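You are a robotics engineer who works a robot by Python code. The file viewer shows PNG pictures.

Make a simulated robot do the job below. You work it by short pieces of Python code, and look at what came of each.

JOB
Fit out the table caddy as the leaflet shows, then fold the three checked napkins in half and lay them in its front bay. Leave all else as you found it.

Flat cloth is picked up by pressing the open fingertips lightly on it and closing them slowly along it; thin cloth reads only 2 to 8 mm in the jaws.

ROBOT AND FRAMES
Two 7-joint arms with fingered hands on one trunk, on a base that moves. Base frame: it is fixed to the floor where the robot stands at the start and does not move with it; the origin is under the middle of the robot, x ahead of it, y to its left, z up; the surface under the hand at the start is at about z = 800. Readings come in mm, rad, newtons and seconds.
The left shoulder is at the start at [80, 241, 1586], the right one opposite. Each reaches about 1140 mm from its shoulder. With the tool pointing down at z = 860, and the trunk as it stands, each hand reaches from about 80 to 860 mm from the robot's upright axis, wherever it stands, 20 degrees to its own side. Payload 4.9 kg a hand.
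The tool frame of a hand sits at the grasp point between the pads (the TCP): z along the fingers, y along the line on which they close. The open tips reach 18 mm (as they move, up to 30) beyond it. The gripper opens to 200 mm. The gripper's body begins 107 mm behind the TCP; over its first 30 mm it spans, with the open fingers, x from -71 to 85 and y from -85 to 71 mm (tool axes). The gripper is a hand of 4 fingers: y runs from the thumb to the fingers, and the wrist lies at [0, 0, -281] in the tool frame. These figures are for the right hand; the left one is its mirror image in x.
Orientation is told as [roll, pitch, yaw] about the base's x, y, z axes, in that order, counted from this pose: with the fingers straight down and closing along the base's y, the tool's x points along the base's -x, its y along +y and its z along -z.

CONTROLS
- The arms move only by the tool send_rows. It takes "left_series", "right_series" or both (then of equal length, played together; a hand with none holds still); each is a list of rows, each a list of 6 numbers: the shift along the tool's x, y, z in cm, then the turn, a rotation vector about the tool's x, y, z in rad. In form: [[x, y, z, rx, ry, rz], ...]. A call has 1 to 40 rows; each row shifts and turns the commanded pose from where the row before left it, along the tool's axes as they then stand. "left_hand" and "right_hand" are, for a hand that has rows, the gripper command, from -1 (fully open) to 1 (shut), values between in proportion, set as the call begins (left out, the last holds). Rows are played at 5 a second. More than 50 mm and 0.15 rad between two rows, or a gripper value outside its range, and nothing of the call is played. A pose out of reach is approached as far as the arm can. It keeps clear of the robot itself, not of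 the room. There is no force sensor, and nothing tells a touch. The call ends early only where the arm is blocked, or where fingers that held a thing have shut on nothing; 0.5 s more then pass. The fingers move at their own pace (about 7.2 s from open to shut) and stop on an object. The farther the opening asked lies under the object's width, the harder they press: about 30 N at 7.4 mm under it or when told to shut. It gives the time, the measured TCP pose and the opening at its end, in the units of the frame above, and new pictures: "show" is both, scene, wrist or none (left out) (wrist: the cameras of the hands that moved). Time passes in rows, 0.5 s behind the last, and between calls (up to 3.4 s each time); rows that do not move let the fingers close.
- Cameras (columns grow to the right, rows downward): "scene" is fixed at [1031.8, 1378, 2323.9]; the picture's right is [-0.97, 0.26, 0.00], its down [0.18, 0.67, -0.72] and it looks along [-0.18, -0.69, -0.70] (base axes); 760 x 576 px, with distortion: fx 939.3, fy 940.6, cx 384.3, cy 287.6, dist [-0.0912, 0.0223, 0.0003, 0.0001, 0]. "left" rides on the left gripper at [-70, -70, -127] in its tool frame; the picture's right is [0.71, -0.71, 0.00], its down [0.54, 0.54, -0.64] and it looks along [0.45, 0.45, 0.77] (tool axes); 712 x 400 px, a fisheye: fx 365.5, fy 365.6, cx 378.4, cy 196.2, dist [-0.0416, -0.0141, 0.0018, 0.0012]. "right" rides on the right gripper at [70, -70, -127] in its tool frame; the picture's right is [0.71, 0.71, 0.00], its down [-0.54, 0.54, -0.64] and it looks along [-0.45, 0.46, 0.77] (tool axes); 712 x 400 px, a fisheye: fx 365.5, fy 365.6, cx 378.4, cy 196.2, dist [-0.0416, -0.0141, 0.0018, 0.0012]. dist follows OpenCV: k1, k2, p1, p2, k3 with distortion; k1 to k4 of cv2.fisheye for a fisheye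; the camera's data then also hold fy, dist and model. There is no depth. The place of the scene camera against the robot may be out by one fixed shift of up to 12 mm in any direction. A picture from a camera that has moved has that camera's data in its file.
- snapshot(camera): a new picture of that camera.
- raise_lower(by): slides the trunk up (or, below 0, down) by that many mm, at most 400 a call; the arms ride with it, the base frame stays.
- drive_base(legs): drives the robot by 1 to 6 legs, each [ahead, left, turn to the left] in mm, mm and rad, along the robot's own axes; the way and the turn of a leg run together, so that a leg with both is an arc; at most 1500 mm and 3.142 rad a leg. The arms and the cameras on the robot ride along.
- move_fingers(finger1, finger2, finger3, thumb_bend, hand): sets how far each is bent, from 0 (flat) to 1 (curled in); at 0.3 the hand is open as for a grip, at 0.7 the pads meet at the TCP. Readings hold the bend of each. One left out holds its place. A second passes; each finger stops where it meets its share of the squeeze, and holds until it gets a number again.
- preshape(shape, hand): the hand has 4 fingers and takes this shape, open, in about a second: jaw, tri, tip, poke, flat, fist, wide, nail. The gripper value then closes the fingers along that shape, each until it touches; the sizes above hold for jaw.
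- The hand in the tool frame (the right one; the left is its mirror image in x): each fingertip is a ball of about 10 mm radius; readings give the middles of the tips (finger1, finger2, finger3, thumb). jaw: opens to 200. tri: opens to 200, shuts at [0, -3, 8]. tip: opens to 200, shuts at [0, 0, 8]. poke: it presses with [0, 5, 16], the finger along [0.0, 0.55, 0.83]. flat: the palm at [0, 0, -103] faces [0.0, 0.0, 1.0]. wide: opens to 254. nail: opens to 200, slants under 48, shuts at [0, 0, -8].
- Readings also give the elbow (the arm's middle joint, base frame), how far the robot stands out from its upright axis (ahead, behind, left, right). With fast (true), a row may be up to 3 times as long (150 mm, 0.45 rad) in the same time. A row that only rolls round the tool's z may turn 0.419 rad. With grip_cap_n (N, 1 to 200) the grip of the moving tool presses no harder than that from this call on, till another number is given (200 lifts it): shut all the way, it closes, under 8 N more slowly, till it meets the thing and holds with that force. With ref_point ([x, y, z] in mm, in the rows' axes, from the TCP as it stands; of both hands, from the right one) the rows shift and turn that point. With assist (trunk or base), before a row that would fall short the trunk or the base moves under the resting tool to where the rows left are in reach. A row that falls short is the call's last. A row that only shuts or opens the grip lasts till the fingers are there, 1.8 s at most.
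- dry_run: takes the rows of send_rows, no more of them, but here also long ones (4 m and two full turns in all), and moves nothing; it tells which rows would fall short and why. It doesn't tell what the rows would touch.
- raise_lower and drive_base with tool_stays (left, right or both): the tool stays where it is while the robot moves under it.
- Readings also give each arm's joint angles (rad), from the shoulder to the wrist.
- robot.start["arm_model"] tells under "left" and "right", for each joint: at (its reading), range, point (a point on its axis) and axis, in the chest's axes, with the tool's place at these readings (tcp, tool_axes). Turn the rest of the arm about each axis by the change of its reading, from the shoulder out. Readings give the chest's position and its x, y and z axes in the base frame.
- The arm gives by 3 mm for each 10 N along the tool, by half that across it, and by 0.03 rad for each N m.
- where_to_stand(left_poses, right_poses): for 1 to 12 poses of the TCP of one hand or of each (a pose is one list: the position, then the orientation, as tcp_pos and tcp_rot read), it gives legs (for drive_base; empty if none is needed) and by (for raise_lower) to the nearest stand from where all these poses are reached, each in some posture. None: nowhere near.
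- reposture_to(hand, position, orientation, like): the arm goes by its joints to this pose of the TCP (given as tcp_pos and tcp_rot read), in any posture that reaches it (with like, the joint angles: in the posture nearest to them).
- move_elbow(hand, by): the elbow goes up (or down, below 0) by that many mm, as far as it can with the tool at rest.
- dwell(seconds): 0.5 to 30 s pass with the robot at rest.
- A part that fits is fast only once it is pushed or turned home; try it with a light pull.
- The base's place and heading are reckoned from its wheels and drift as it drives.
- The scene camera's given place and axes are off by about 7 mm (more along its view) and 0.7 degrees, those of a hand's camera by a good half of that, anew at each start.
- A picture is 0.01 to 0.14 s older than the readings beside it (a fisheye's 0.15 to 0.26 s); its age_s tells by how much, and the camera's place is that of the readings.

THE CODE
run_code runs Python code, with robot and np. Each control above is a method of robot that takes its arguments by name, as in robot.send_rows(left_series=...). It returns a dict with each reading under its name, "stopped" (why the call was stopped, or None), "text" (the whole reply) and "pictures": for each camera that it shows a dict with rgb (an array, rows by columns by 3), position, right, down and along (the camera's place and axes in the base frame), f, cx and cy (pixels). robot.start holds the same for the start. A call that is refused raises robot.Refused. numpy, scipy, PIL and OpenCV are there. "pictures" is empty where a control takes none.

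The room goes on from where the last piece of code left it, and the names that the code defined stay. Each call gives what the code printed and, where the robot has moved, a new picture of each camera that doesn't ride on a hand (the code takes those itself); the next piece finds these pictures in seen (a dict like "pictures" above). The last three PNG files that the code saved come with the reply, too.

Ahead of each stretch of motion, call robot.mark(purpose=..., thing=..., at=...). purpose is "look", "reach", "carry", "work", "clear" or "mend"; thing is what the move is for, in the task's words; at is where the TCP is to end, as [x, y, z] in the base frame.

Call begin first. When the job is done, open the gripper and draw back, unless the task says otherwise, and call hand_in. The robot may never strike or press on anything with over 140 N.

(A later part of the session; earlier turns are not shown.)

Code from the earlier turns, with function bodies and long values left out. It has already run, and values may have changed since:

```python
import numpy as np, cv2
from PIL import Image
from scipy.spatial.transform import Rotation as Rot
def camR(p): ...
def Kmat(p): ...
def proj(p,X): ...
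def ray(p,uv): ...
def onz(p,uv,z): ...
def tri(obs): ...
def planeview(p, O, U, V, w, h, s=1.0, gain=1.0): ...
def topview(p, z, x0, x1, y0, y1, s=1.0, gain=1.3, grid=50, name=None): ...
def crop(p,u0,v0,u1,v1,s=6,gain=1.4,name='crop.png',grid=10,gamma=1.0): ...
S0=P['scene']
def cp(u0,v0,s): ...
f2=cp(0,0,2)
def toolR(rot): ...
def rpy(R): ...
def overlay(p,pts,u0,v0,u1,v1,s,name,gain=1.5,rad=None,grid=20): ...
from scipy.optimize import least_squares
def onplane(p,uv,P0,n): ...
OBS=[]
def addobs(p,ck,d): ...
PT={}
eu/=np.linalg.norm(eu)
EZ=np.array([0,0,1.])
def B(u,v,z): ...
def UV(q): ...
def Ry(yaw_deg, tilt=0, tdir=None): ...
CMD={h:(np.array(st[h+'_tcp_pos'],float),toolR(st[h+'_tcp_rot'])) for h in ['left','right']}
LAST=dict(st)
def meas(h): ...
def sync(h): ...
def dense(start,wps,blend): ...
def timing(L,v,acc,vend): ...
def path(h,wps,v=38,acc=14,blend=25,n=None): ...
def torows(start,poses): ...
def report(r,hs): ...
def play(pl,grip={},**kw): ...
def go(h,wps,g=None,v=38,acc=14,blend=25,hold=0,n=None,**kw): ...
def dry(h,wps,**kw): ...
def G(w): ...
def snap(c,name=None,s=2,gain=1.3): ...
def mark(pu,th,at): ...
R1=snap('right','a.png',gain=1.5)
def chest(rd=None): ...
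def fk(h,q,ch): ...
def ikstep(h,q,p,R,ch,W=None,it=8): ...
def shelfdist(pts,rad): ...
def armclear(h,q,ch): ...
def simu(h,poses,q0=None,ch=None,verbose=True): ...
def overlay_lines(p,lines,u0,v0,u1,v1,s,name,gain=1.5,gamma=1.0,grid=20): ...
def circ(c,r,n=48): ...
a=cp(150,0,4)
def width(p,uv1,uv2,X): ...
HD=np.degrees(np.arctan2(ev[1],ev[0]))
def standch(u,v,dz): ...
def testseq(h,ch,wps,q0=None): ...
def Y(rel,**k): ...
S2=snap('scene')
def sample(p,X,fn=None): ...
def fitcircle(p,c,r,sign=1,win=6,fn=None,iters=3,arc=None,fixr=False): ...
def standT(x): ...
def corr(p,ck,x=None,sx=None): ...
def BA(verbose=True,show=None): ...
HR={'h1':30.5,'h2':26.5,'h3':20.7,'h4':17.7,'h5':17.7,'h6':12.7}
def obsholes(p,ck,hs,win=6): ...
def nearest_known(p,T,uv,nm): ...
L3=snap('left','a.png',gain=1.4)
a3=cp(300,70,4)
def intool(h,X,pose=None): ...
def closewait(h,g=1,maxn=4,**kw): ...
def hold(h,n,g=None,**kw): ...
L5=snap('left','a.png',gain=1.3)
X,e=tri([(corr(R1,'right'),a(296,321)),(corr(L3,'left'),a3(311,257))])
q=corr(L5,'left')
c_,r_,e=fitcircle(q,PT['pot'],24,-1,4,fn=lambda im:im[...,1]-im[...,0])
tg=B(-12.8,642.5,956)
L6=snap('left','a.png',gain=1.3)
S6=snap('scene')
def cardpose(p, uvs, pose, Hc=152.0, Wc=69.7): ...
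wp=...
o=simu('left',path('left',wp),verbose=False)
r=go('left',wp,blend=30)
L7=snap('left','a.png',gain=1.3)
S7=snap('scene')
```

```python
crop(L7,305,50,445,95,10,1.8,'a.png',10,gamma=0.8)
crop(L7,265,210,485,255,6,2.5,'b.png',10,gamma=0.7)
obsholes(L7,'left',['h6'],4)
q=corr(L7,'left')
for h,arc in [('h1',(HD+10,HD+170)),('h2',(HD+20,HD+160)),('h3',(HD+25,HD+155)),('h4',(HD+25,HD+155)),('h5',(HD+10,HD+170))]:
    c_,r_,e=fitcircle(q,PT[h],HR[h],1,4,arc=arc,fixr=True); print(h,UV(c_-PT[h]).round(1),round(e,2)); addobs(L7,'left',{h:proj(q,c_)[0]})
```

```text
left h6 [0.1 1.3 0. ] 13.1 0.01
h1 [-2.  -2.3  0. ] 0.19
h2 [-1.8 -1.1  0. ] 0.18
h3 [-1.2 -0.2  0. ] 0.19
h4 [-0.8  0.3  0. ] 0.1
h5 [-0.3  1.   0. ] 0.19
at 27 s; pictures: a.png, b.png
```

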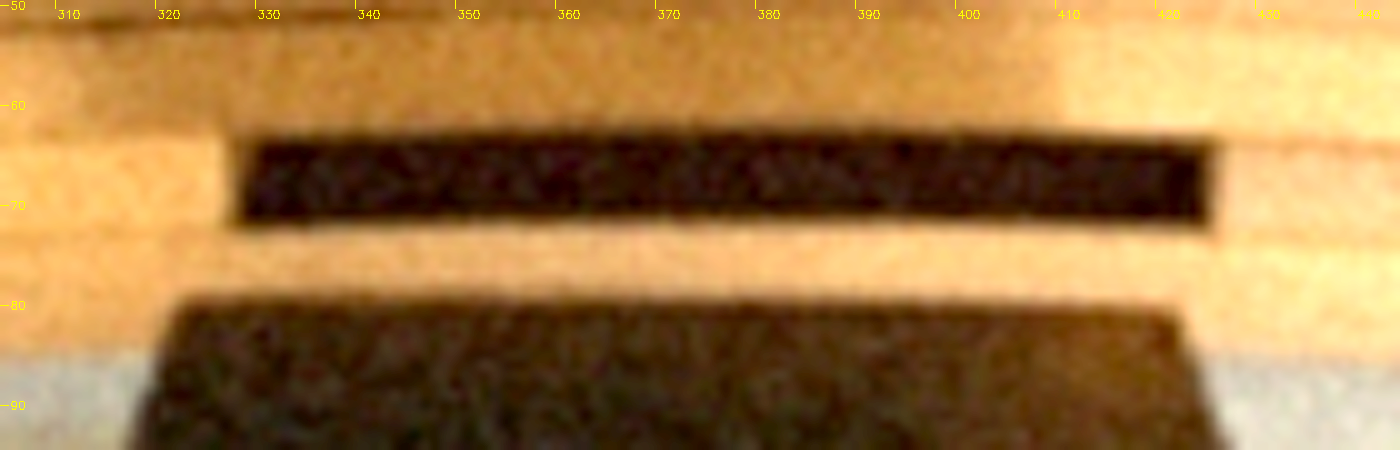

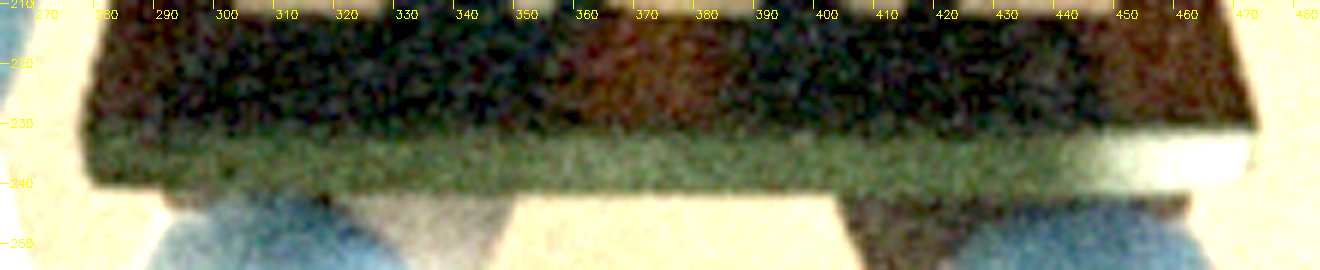

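```python
a7=cp(305,50,10); b7=cp(265,210,6); s7=cp(290,230,6)
addobs(L7,'left',{'s_r':a7(230,184),'s_l':a7(1217,187)})
addobs(S7,'scene',{'k7a':s7(236,657),'k7b':s7(385,746)}); addobs(L7,'left',{'k7a':a7(177,299),'k7b':a7(1180,314)})
OBS[:]=[o for o in OBS if not o[2].startswith('k7')]
BA(show=['h1','h2','h3','h4','h5','h6','s_l','s_r','tin','pot'])
q=corr(L7,'left'); zt=np.mean([PT[h][2] for h in HR])
SL=onz(q,[a7(226,135),a7(234,229),a7(1222,141),a7(1213,233)],zt); print('slot',UV(SL).round(1))
Ct=cardpose(L7,[b7(79,130),b7(1259,127),a7(177,299),a7(1180,314)],meas('left'))
p_,R_=meas('left'); Cw=Ct@R_.T+p_; print('card front face',UV(Cw).round(1))
print('scene check',proj(corr(S7,'scene'),Cw[2:]-eu*4.5).round(1),s7(236,657),s7(385,746))
for z in [843,846,849]: print(z,UV(onz(q,[a7(177,299),a7(1180,314)],z)).round(1),UV(onz(corr(S7,'scene'),[s7(236,657),s7(385,746)],z)).round(1))
```

```text
{'scene': array([ 6.4797,  8.4495, -1.4035, -0.0001,  0.0071, -0.0067]), 'left': array([ 1.1199,  0.8942, 10.4887,  0.01  ,  0.0021, -0.0018]), 'right': array([ 0.3014, -0.7909, -2.0463, -0.0015, -0.0015,  0.0027])} [1.6682 0.0301 0.0029]
h1 [-620.   261.7  830.8] []
h2 [-622.5  336.8  830.6] []
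h3 [-624.6  401.   830.6] []
h4 [-626.3  455.2  830.5] []
h5 [-627.9  506.3  830.6] []
h6 [-629.1  550.4  830.5] []
s_l [-675.7  358.5  830.5] [('l', 1.0, 1.0)]
s_r [-678.2  431.6  830.5] []
tin [-241.1  628.1  915.3] []
pot [-75.4 600.7 866.4] [('s', -0.1, 1.2)]
slot [[-674.3  431.9  830.6]
 [-682.   431.5  830.6]
 [-672.1  358.3  830.6]
 [-679.7  358.3  830.6]]
card in hand: shift [3.3 6.  2.3] rot deg [ 2.3 -1.4 -1.4] res [ 0.2 -0.3 -0.1  0.2  0.6  0.3 -0.6 -0.4  1.1] ex [-0.04  1.   -0.  ]
card front face [[-673.4  429.3 1001.2]
 [-672.4  359.7  999.6]
 [-680.3  432.8  849.4]
 [-679.3  363.1  847.8]]
scene check [[327.7 340.5]
 [352.8 356.3]] (328.8333333333333, 339.0) (353.6666666666667, 353.8333333333333)
843 [[-682.7  434.1  843. ]
 [-681.5  361.9  843. ]] [[-676.   438.1  843. ]
 [-674.2  369.1  843. ]]
846 [[-681.5  433.7  846. ]
 [-680.3  362.4  846. ]] [[-677.9  436.2  846. ]
 [-676.2  367.2  846. ]]
849 [[-680.3  433.2  849. ]
 [-679.   362.8  849. ]] [[-679.9  434.2  849. ]
 [-678.2  365.4  849. ]]
at 27 s; pictures: none, as the robot has not moved
```

```python
def frame(ex,ez):
    ez=ez/np.linalg.norm(ez); ex=ex-ez*(ex@ez); ex/=np.linalg.norm(ex); return np.c_[ex,np.cross(ez,ex),ez]
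Fc=frame(Cw[0]+Cw[2]-Cw[1]-Cw[3],Cw[0]+Cw[1]-Cw[2]-Cw[3]); oc=(Cw[2]+Cw[3])/2+Fc[:,1]*2.25
Fs=frame(SL[0]+SL[1]-SL[2]-SL[3],EZ); os_=SL.mean(0)
Q=Fs@Fc.T; pc,Rc=CMD['left']
def cardto(z): return (os_*[1,1,0]+[0,0,z]+Q@(pc-oc),Q@Rc)
tg=cardto(834.5); print(UV(tg[0]),np.degrees(rpy(tg[1])))
mark('carry','table card',tg[0])
r=go('left',[tg],v=8)
L8=snap('left'); crop(L8,305,50,445,95,10,1.8,'a.png',10,gamma=0.8); S8=snap('scene'); crop(S8,310,310,380,380,10,1.8,'b.png')
```

```text
[-672.40843744  394.85946094  954.18059435] [ -2.78892377  -0.8081438  -96.30464874]
left t 27.6 uvz [-673.8  394.4  954.7] rpy [ -2.6  -0.9 -96.3] err [-1.4 -0.5  0.5] 0.19 w 8.6 bend [0.7, 0.69, 0.68, 0.69] elbow [-601.   -6. 1193.] q [-1.1  -0.52  1.39  1.89  0.56 -1.78  0.7 ]
at 28 s; pictures: scene, a.png, b.png
```

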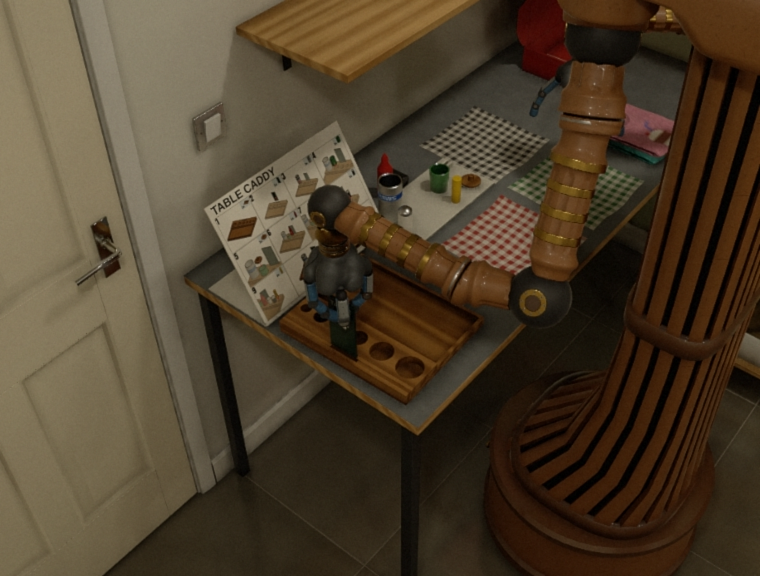

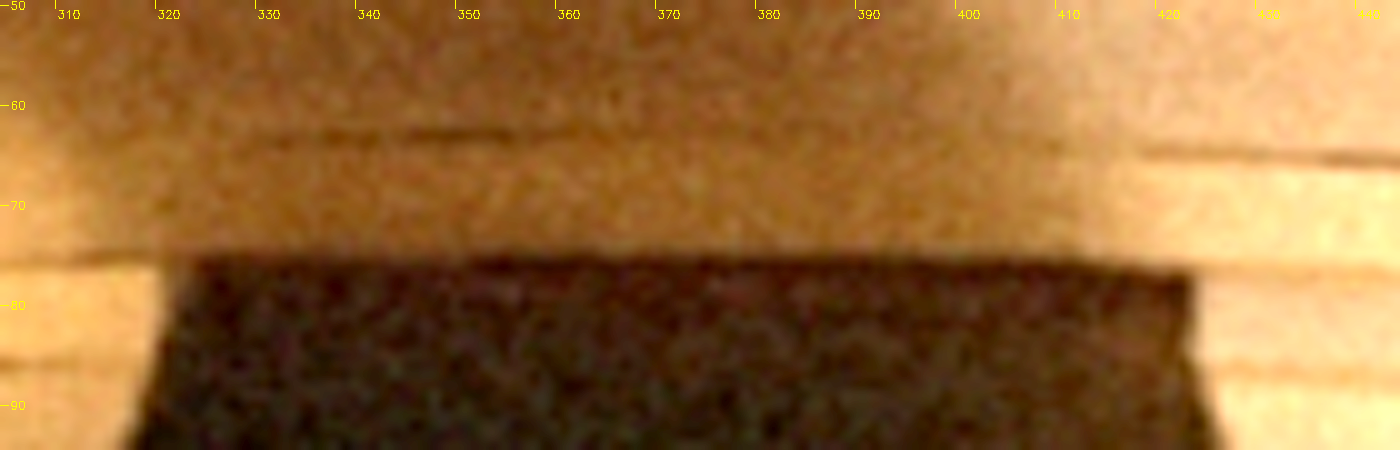

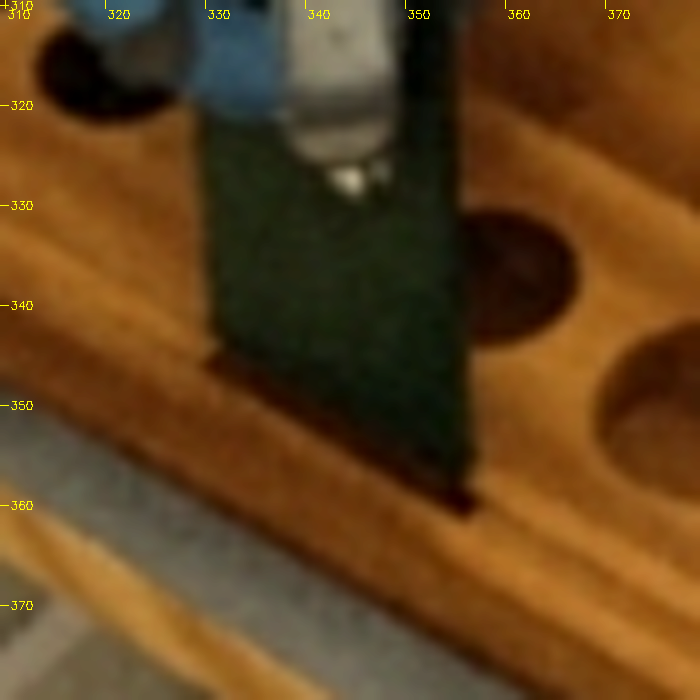

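```python
tg=cardto(807); mark('carry','table card',tg[0])
r=go('left',[tg],v=7)
print(r['left_fingertips'])
L9=snap('left','a.png',gain=1.4); S9=snap('scene'); crop(S9,290,270,420,400,7,1.8,'b.png')
```

```text
left t 29.0 uvz [-674.1  394.9  936.4] rpy [ -2.5  -0.8 -96.3] err [-1.7  0.   9.7] 0.27 w 10.2 bend [0.7, 0.7, 0.7, 0.69] elbow [-597.   -5. 1191.] q [-1.1  -0.51  1.38  1.85  0.54 -1.74  0.68]
[[-9.8, 0.2, 7.0], [4.0, 14.0, 5.2], [14.0, 3.5, 4.0], [-0.5, -9.9, 7.4]]
at 30 s; pictures: scene, a.png, b.png
```

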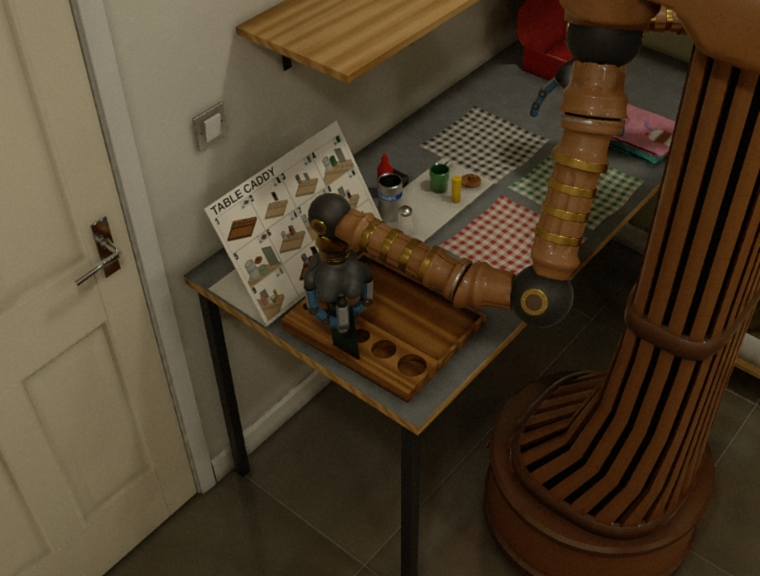

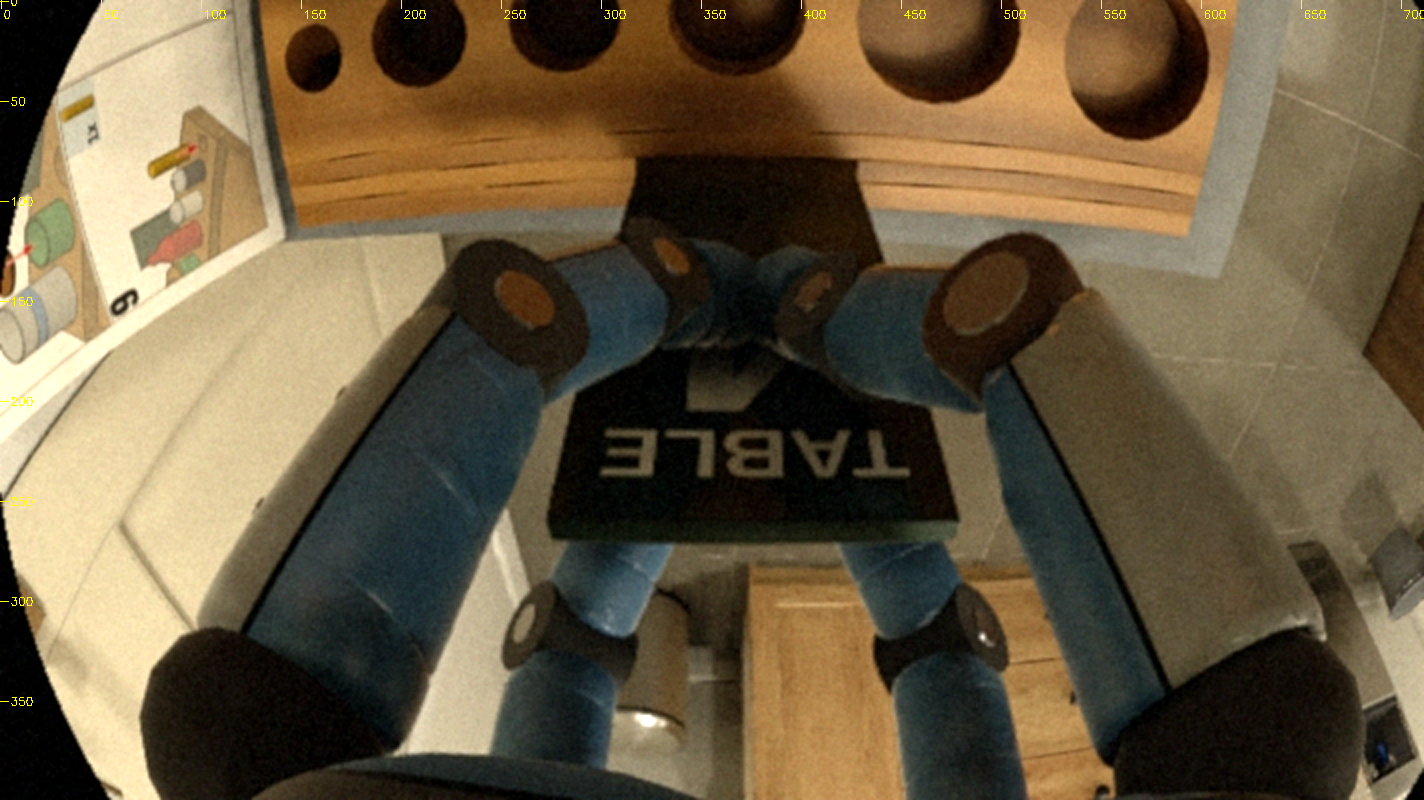

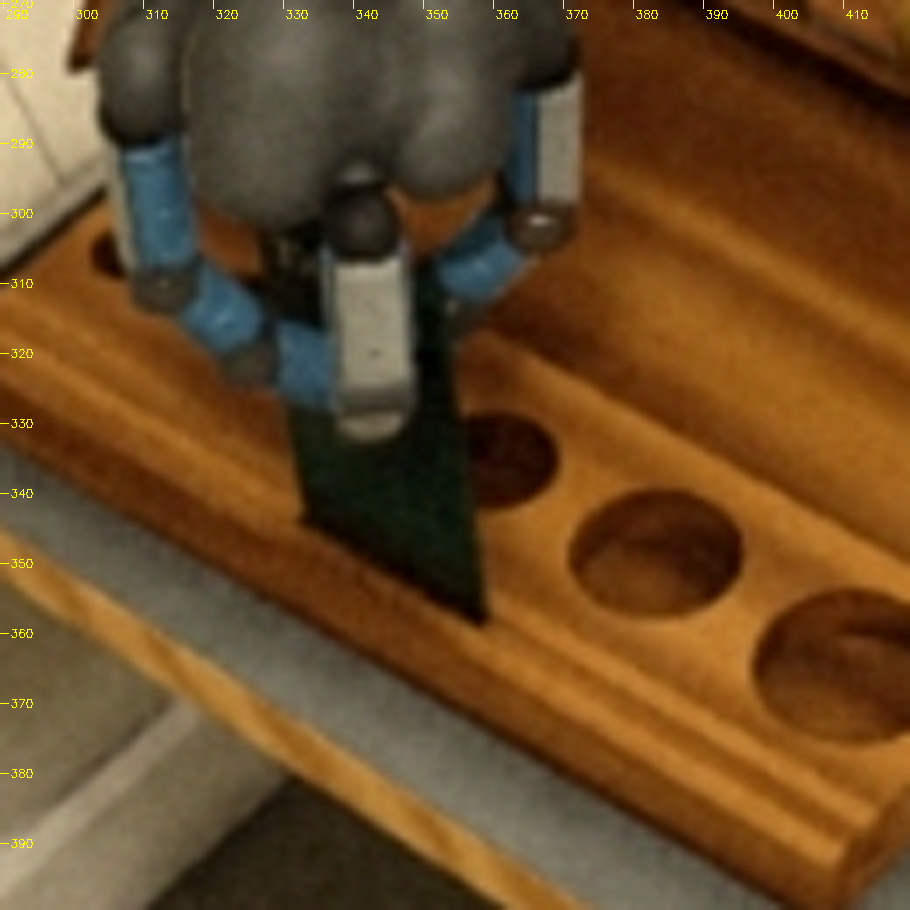

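```python
q=corr(L9,'left'); qs=corr(S9,'scene')
for h,arc in [('h1',(HD+10,HD+170)),('h2',(HD+20,HD+160)),('h3',(HD+25,HD+155)),('h4',(HD+25,HD+155)),('h5',(HD+10,HD+170)),('h6',None)]:
    c_,r_,e=fitcircle(q,PT[h]+eu*5,HR[h],1,6,arc=arc,fixr=True); print(h,UV(c_-PT[h]).round(1),round(e,2))
for h in ['h1','h2']:
    c_,r_,e=fitcircle(qs,PT[h]+eu*5,HR[h],1,6); c0,_,_=fitcircle(corr(S0,'scene'),PT[h],HR[h],1,6); print('scene',h,UV(c_-c0).round(1))
def edge_depth(q,u1,u2,W):
    r=ray(q,[u1,u2]); f=lambda z:np.linalg.norm(np.diff(onz(q,[u1,u2],z),axis=0))-W
    from scipy.optimize import brentq
    z=brentq(f,700,q['position'][2]-20); return onz(q,[u1,u2],z)
print('top front edge',UV(edge_depth(q,f2(548,520),f2(959,519),69.7)).round(1))
crop(L9,295,55,455,115,9,2.6,'a.png',10,gamma=0.7)
crop(S9,315,325,375,375,14,2.2,'b.png',10,gamma=0.8)
crop(L9,400,0,640,130,6,1.8,'c.png',10)
```

```text
h1 [4.  0.4 0. ] 0.17
h2 [4.  0.2 0. ] 0.18
h3 [4.1 0.1 0. ] 0.19
h4 [4.2 0.4 0. ] 0.01
h5 [4.2 0.4 0. ] 0.1
h6 [4.5 0.5 0. ] 0.37
scene h1 [7.2 0.5 0. ]
scene h2 [7.4 0.5 0. ]
top front edge [[-679.2  429.8  979.3]
 [-676.6  360.2  979.3]]
at 30 s; pictures: a.png, b.png, c.png
```

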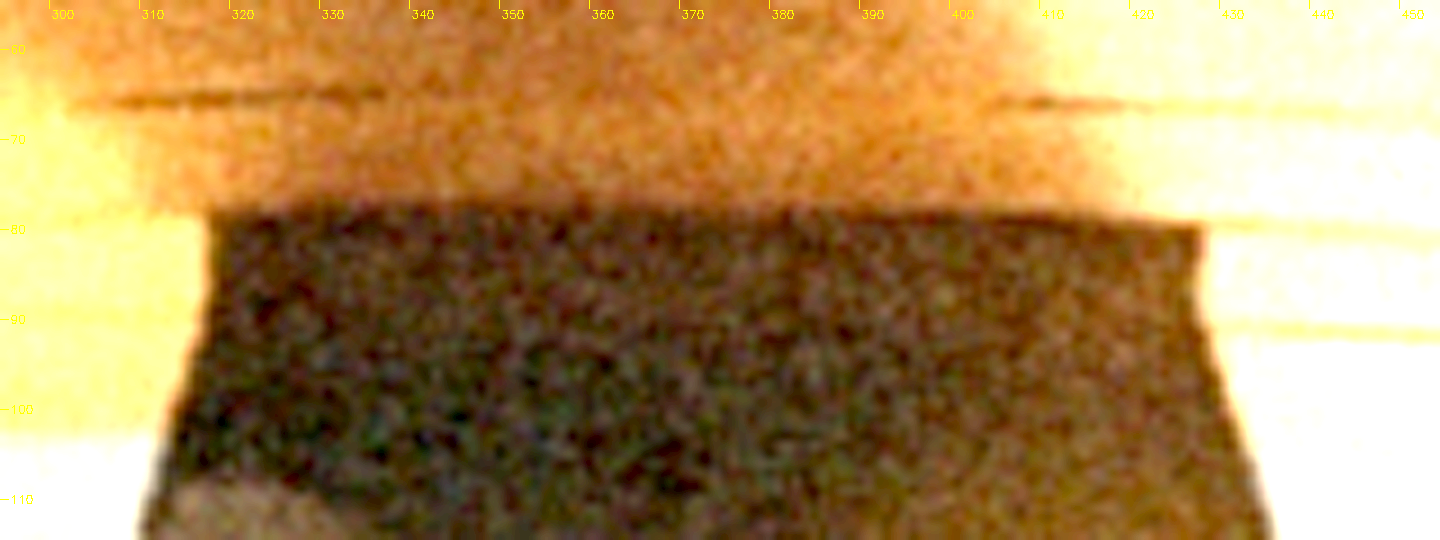

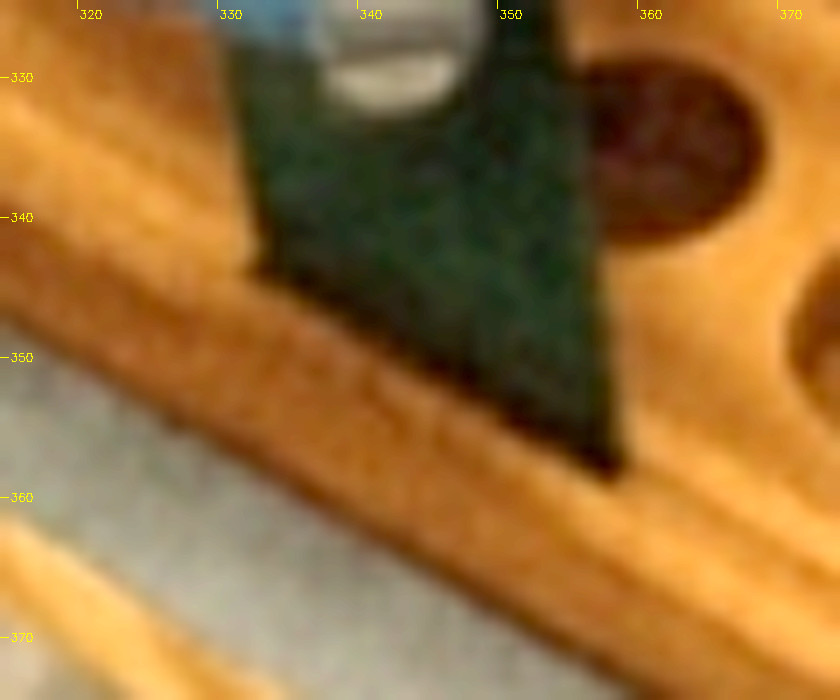

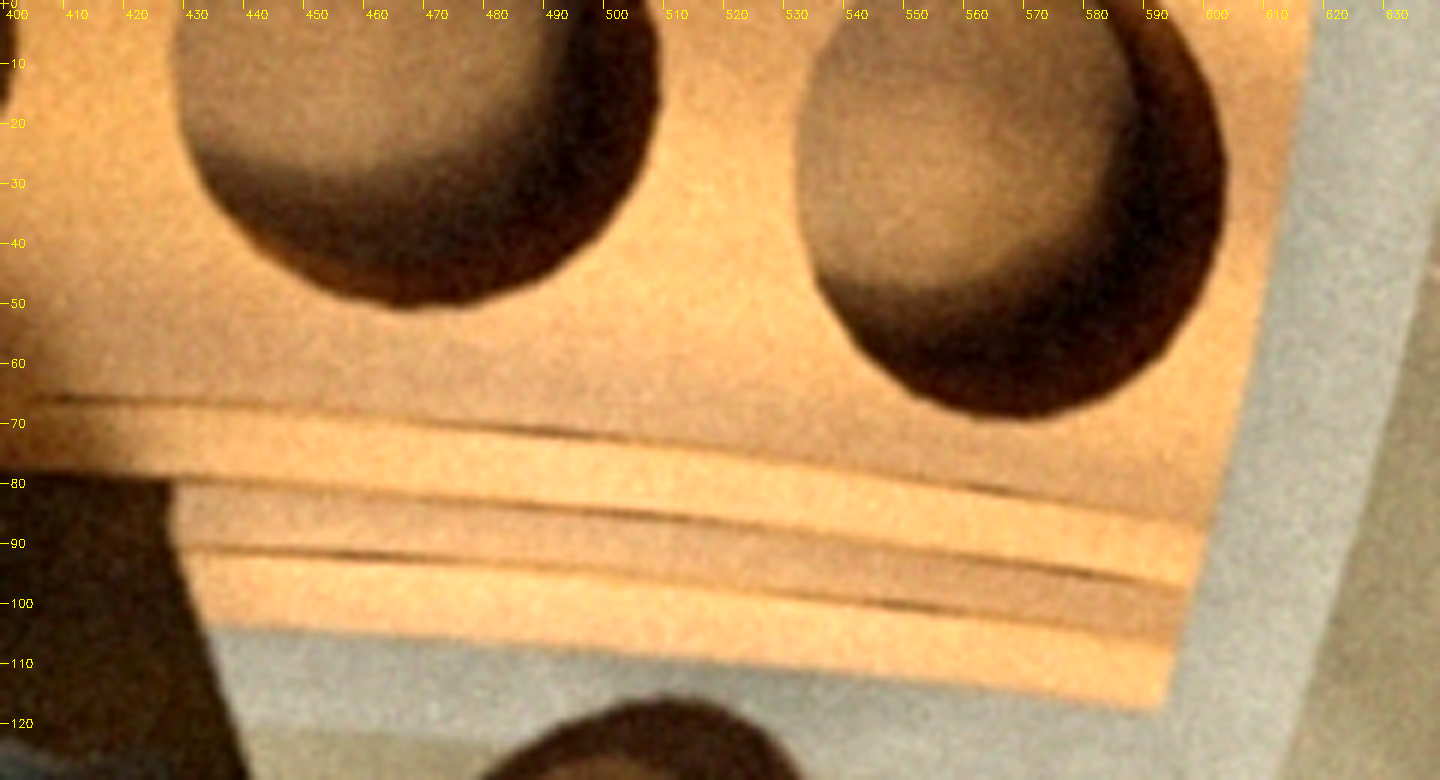

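```python
def shift(pa,pb,u,v,w=9):
    A=pa['rgb'].astype(np.float32).mean(2);Bm=pb['rgb'].astype(np.float32).mean(2)
    T=cv2.resize(A[v-w:v+w,u-w:u+w],None,fx=8,fy=8,interpolation=cv2.INTER_CUBIC); I=cv2.resize(Bm[v-w-8:v+w+8,u-w-8:u+w+8],None,fx=8,fy=8,interpolation=cv2.INTER_CUBIC)
    m=cv2.matchTemplate(I,T,cv2.TM_CCOEFF_NORMED); j,i=np.unravel_index(m.argmax(),m.shape); return np.array([i/8-8,j/8-8]),m.max()
for nm,(u,v) in {'BL':(406,397),'FL':(480,322),'BR':(283,323),'h1':(398,364),'h2':(381,345),'tablecorner':(417,428),'leaf':(266,320)}.items():
    for lab,pa,pb in [('2-8',S2,S8),('8-9',S8,S9)]:
        d,m=shift(pa,pb,u,v); print(nm,lab,d,round(m,2),UV(onz(qs,[u+d[0],v+d[1]],825)[0]-onz(qs,[u,v],825)[0]).round(1))
q8=corr(L8,'left')
for h,arc in [('h1',(HD+10,HD+170)),('h3',(HD+25,HD+155)),('h6',None)]:
    c_,r_,e=fitcircle(q8,PT[h],HR[h],1,6,arc=arc,fixr=True); print('L8',h,UV(c_-PT[h]).round(1),round(e,2))
ims=[crop(p,290,270,500,420,4,1.8,None,20) for p in [S8,S9]]
Image.fromarray(np.hstack(ims)).save('a.png')
for z in [975,979,983]: print(z,UV(onz(q,[f2(548,520),f2(959,519)],z)).round(1))
```

```text
BL 2-8 [0. 0.] 0.99 [0. 0. 0.]
BL 8-9 [ 2.125 -2.25 ] 0.97 [7.4 0.3 0. ]
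FL 2-8 [0.25  0.125] 0.89 [ 0.  -0.6  0. ]
FL 8-9 [ 1.75 -2.  ] 0.95 [7.4 0.6 0. ]
BR 2-8 [0. 0.] 0.99 [0. 0. 0.]
BR 8-9 [ 2.25  -1.875] 0.97 [7.3 0.1 0. ]
h1 2-8 [0. 0.] 1.0 [0. 0. 0.]
h1 8-9 [ 2.    -2.125] 0.99 [7.3 0.5 0. ]
h2 2-8 [0.125 0.   ] 0.99 [ 0.2 -0.2  0. ]
h2 8-9 [ 1.875 -2.   ] 0.99 [7.  0.6 0. ]
tablecorner 2-8 [0. 0.] 1.0 [0. 0. 0.]
tablecorner 8-9 [0. 0.] 1.0 [0. 0. 0.]
leaf 2-8 [0. 0.] 1.0 [0. 0. 0.]
leaf 8-9 [0. 0.] 1.0 [0. 0. 0.]
L8 h1 [-0.  -0.2  0. ] 0.17
L8 h3 [-0.1 -0.2  0. ] 0.17
L8 h6 [0.3 0.2 0. ] 0.38
975 [[-684.1  431.4  975. ]
 [-681.3  358.   975. ]]
979 [[-679.6  429.9  979. ]
 [-676.9  360.   979. ]]
983 [[-675.   428.5  983. ]
 [-672.5  362.1  983. ]]
at 30 s; pictures: a.png
```

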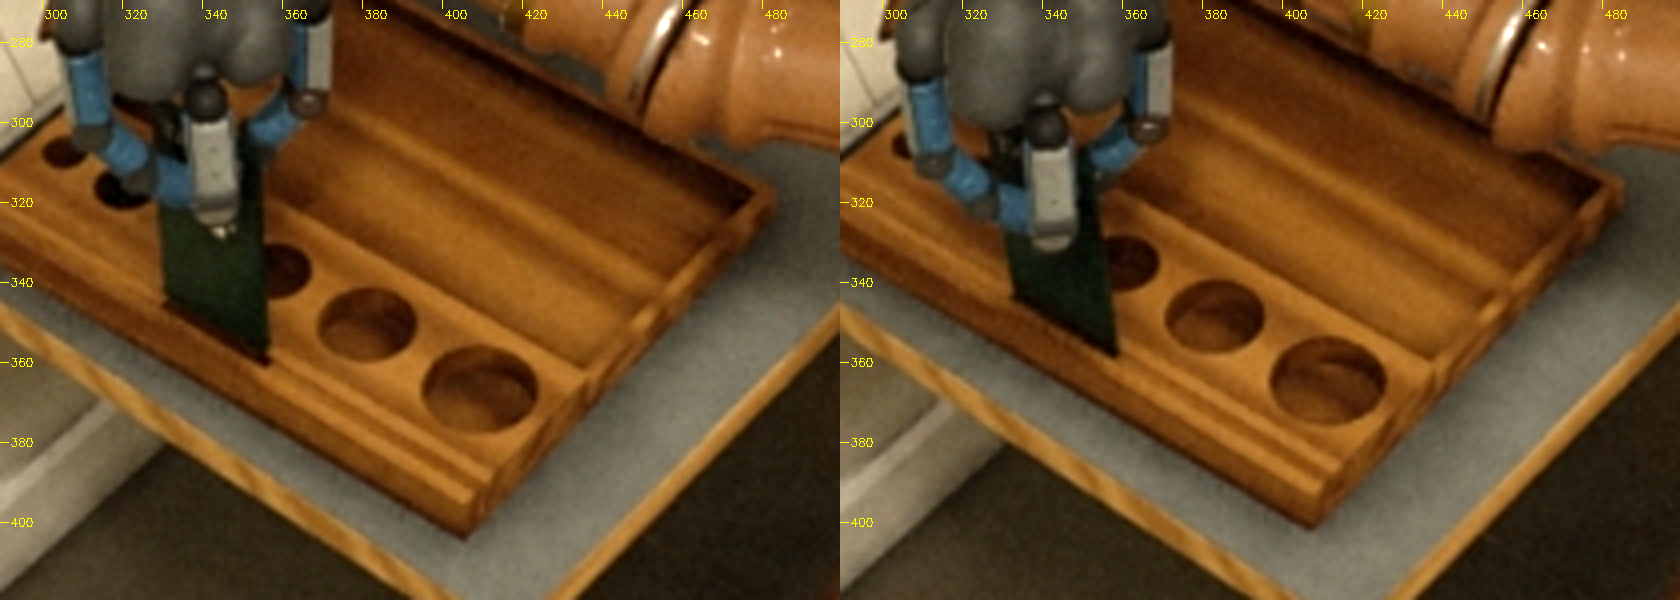

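```python
def cardlines(o,F,H=152):
    M=np.array([[35,2.25,0],[35,2.25,H],[-35,2.25,H],[-35,2.25,0],[35,2.25,0]]); return [o+M@F.T]
ims=[]
for p,o in [(S7,None),(S8,os_*[1,1,0]+[0,0,835]),(S9,os_*[1,1,0]+[0,0,828]+eu*7.3)]:
    L=cardlines(oc,Fc) if o is None else cardlines(o,Fs)
    im=overlay_lines(corr(p,'scene'),L,315,280,370,370,9,None,2.4,0.75,10); ims.append(im)
Image.fromarray(np.hstack(ims)).save('a.png')
Image.fromarray(np.hstack([crop(p,315,280,370,370,9,2.6,None,10,0.7) for p in [S7,S8,S9]])).save('b.png')
```

```text
at 30 s; pictures: a.png, b.png
```

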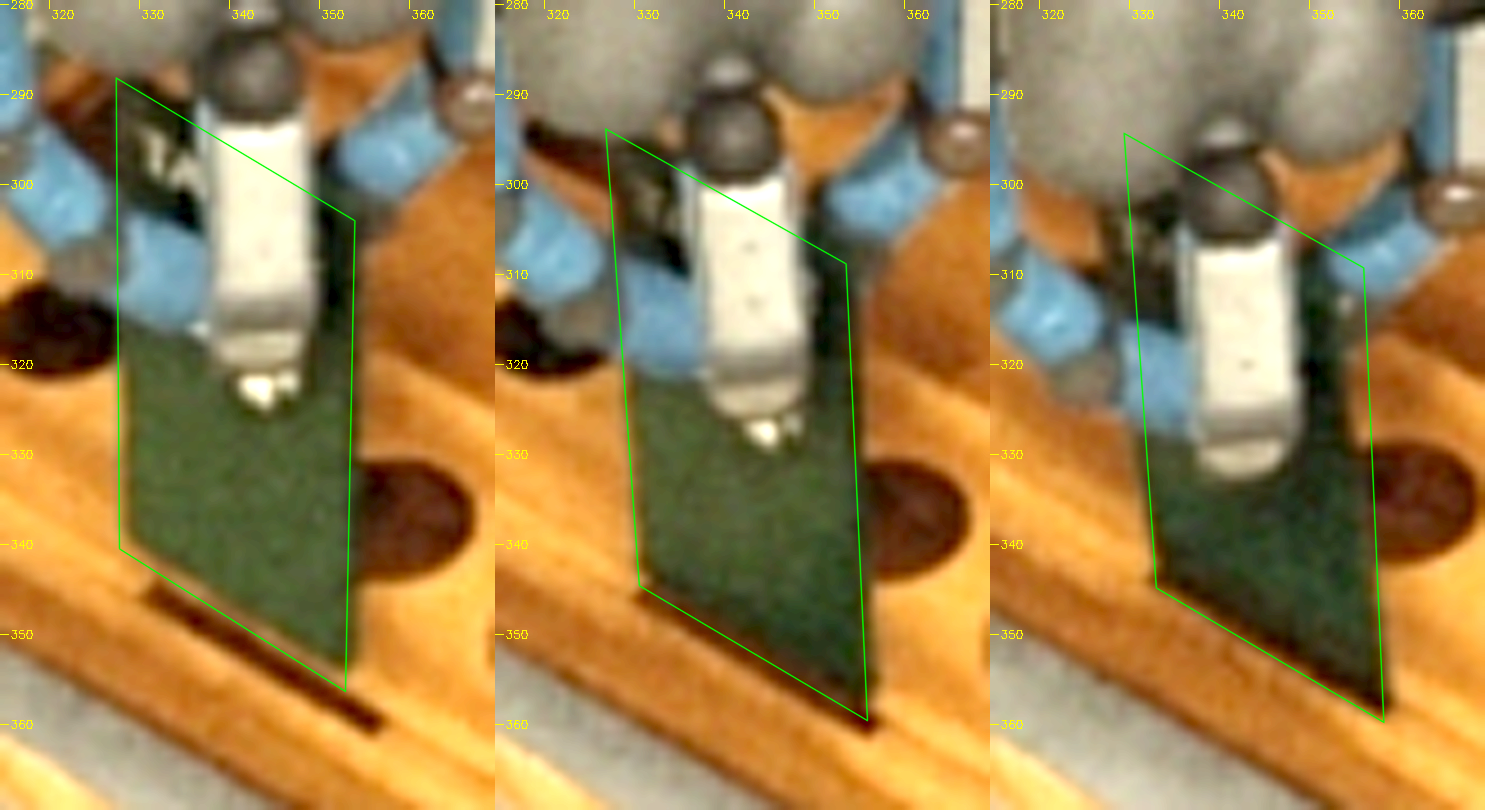

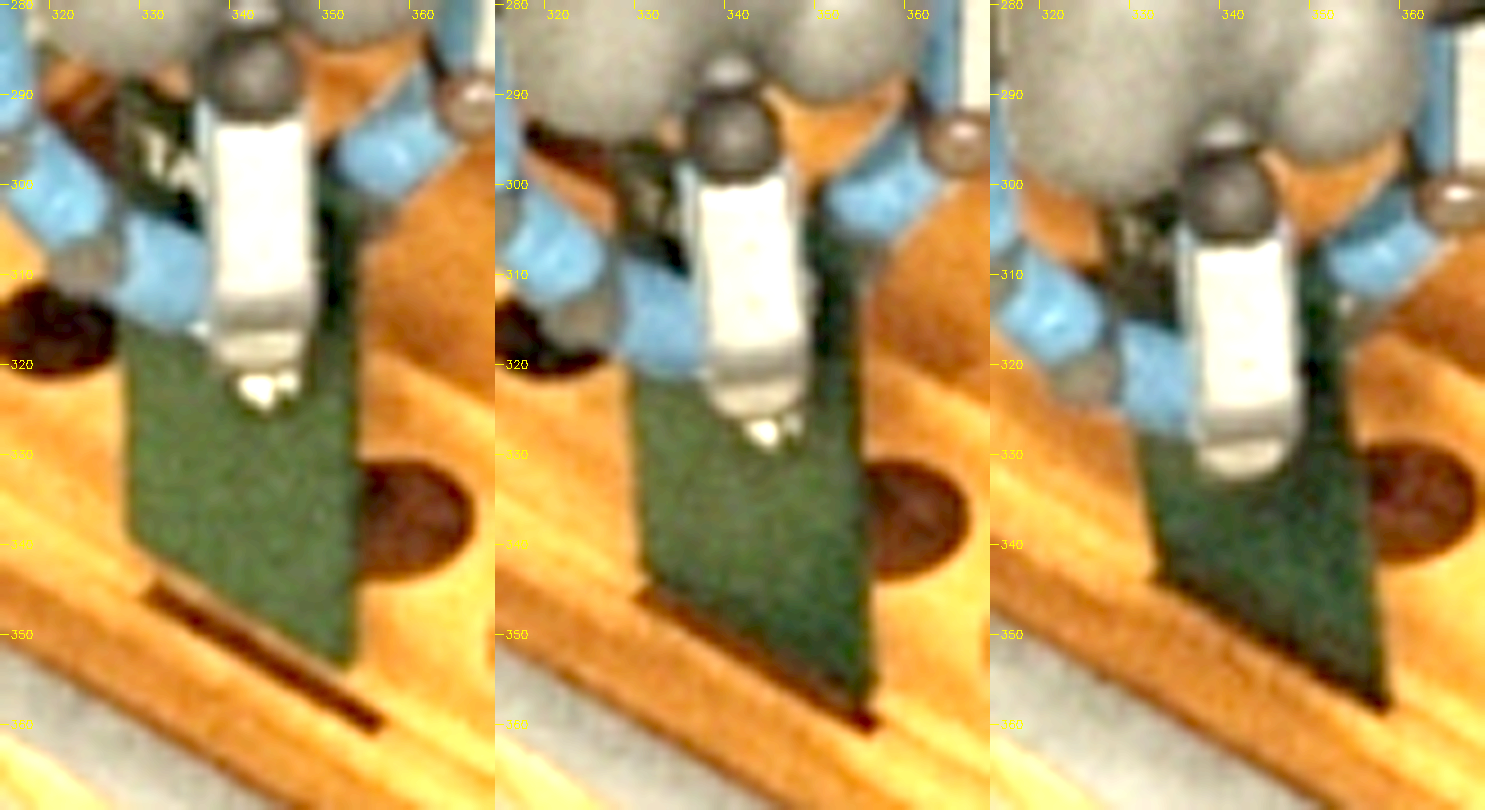

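```python
print(LAST['chest axes'],LAST['chest position'],LAST['robot x, y, heading'])
pm,Rm=meas('left'); foot=os_*[1,1,0]+[0,0,828]+eu*4.2
Qr=Rot.from_rotvec(Fs[:,0]*np.radians(3.3)).as_matrix()
pc,Rc=CMD['left']; pc=pc+[0,0,5.5]
tg=(foot+Qr@(pc-foot)+eu*1.5,Qr@Rc); print(UV(tg[0]),np.degrees(rpy(tg[1])))
mark('work','table card',tg[0])
r=go('left',[tg],v=6)
print(r['left_fingertips'],r['chest axes'])
L10=snap('left','a.png',gain=1.4); S10=snap('scene')
Image.fromarray(np.hstack([crop(p,315,280,370,370,9,2.6,None,10,0.7) for p in [S9,S10]])).save('b.png')
print(shift(S9,S10,398,364))
```

```text
[[0.5841, -0.8117, -0.0008], [0.8117, 0.5841, 0.001], [-0.0003, -0.0012, 1.0]] [108.7, 103.8, 1585.8] [111.3, 109.0, -0.95]
[-664.91506432  395.04870005  931.98373114] [ -0.39108654   1.45930252 -96.29101861]
left t 31.0 uvz [-665.8  395.   933.1] rpy [ -0.4   1.2 -96.3] err [-0.8 -0.1  1.1] 0.26 w 10.0 bend [0.7, 0.7, 0.7, 0.69] elbow [-592.   -9. 1189.] q [-1.08 -0.5   1.31  1.88  0.48 -1.74  0.72]
[[-9.8, 0.2, 7.0], [4.0, 14.0, 5.2], [15.4, 3.9, 4.6], [-0.5, -9.9, 7.4]] [[0.584, -0.8117, -0.0016], [0.8117, 0.584, 0.0], [0.0009, -0.0013, 1.0]]
(array([0., 0.]), np.float32(0.992706))
at 31 s; pictures: scene, a.png, b.png
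```

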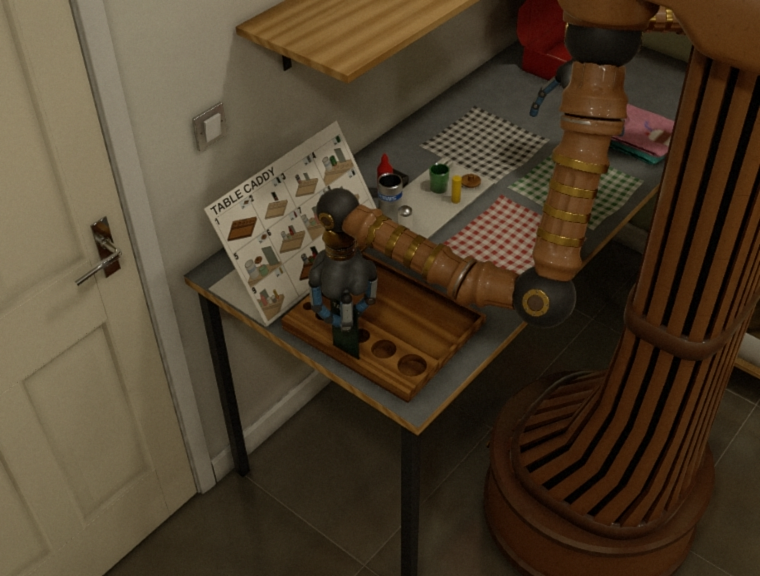

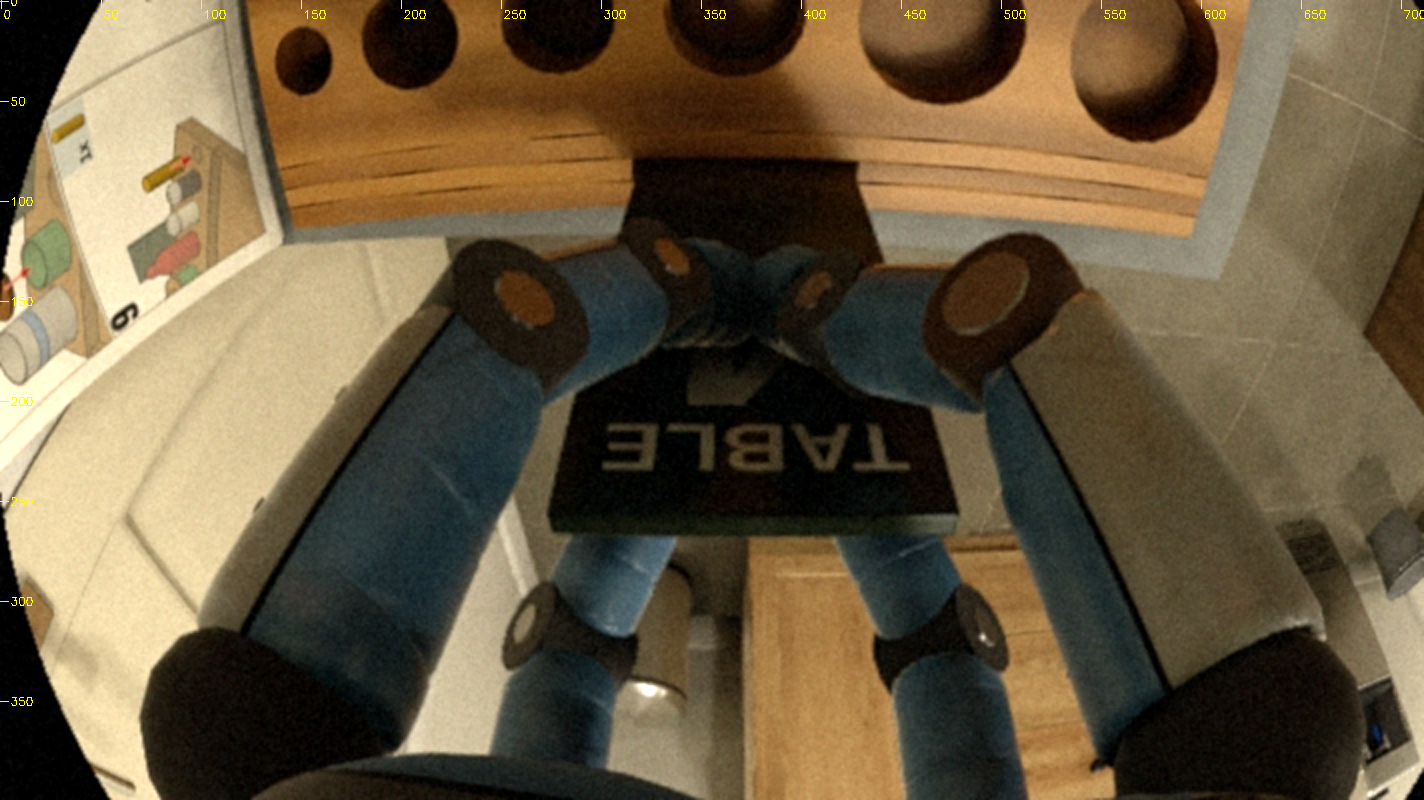

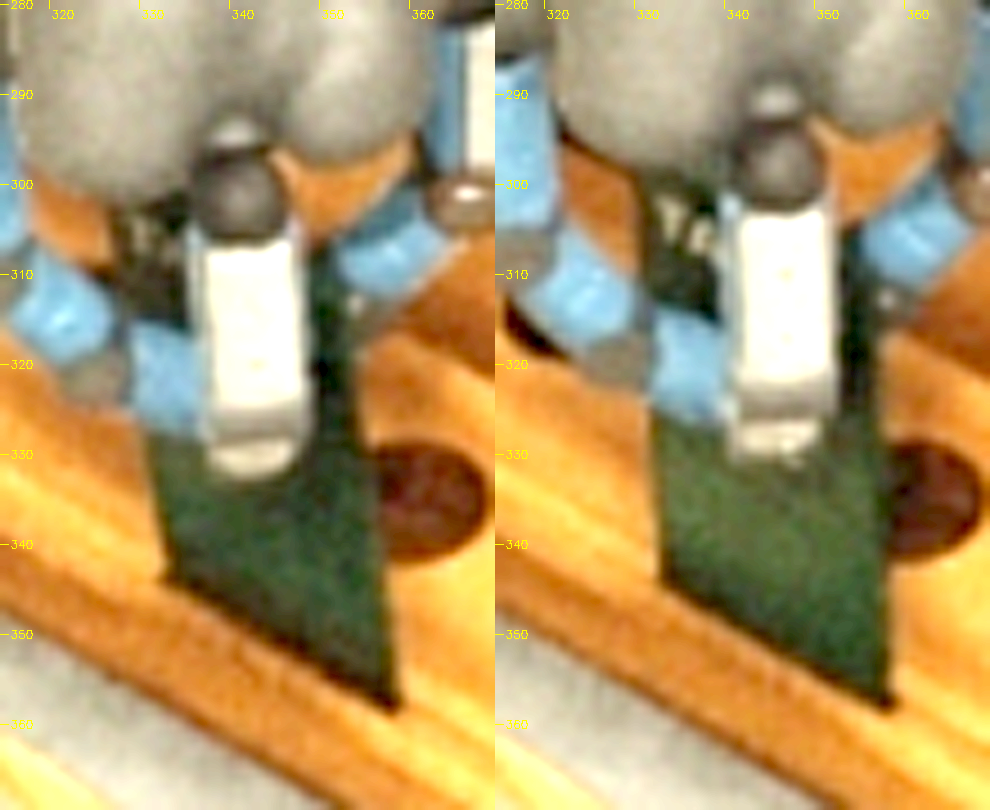

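```python
pc,Rc=CMD['left']; mark('work','table card',pc-[0,0,17])
for dz in [9,8]:
    pc,Rc=CMD['left']; r=go('left',[(pc-[0,0,dz],Rc)],v=5)
    if meas('left')[0][2]-CMD['left'][0][2]>3: break
L11=snap('left','a.png',gain=1.4); S11=snap('scene')
Image.fromarray(np.hstack([crop(p,315,280,370,370,9,2.6,None,10,0.7) for p in [S10,S11]])).save('b.png')
print(shift(S9,S11,398,364))
```

```text
left t 31.9 uvz [-666.   395.2  923.5] rpy [ -0.5   1.2 -96.3] err [-1.   0.2  0.5] 0.29 w 10.0 bend [0.7, 0.7, 0.7, 0.69] elbow [-594.  -10. 1191.] q [-1.08 -0.51  1.3   1.86  0.48 -1.71  0.72]
left t 32.6 uvz [-665.4  395.   915.8] rpy [ -0.5   1.2 -96.3] err [-0.5 -0.1  0.8] 0.29 w 10.0 bend [0.7, 0.7, 0.7, 0.69] elbow [-592.  -10. 1189.] q [-1.08 -0.5   1.29  1.84  0.48 -1.7   0.72]
(array([0., 0.]), np.float32(0.99288404))
at 33 s; pictures: scene, a.png, b.png
```

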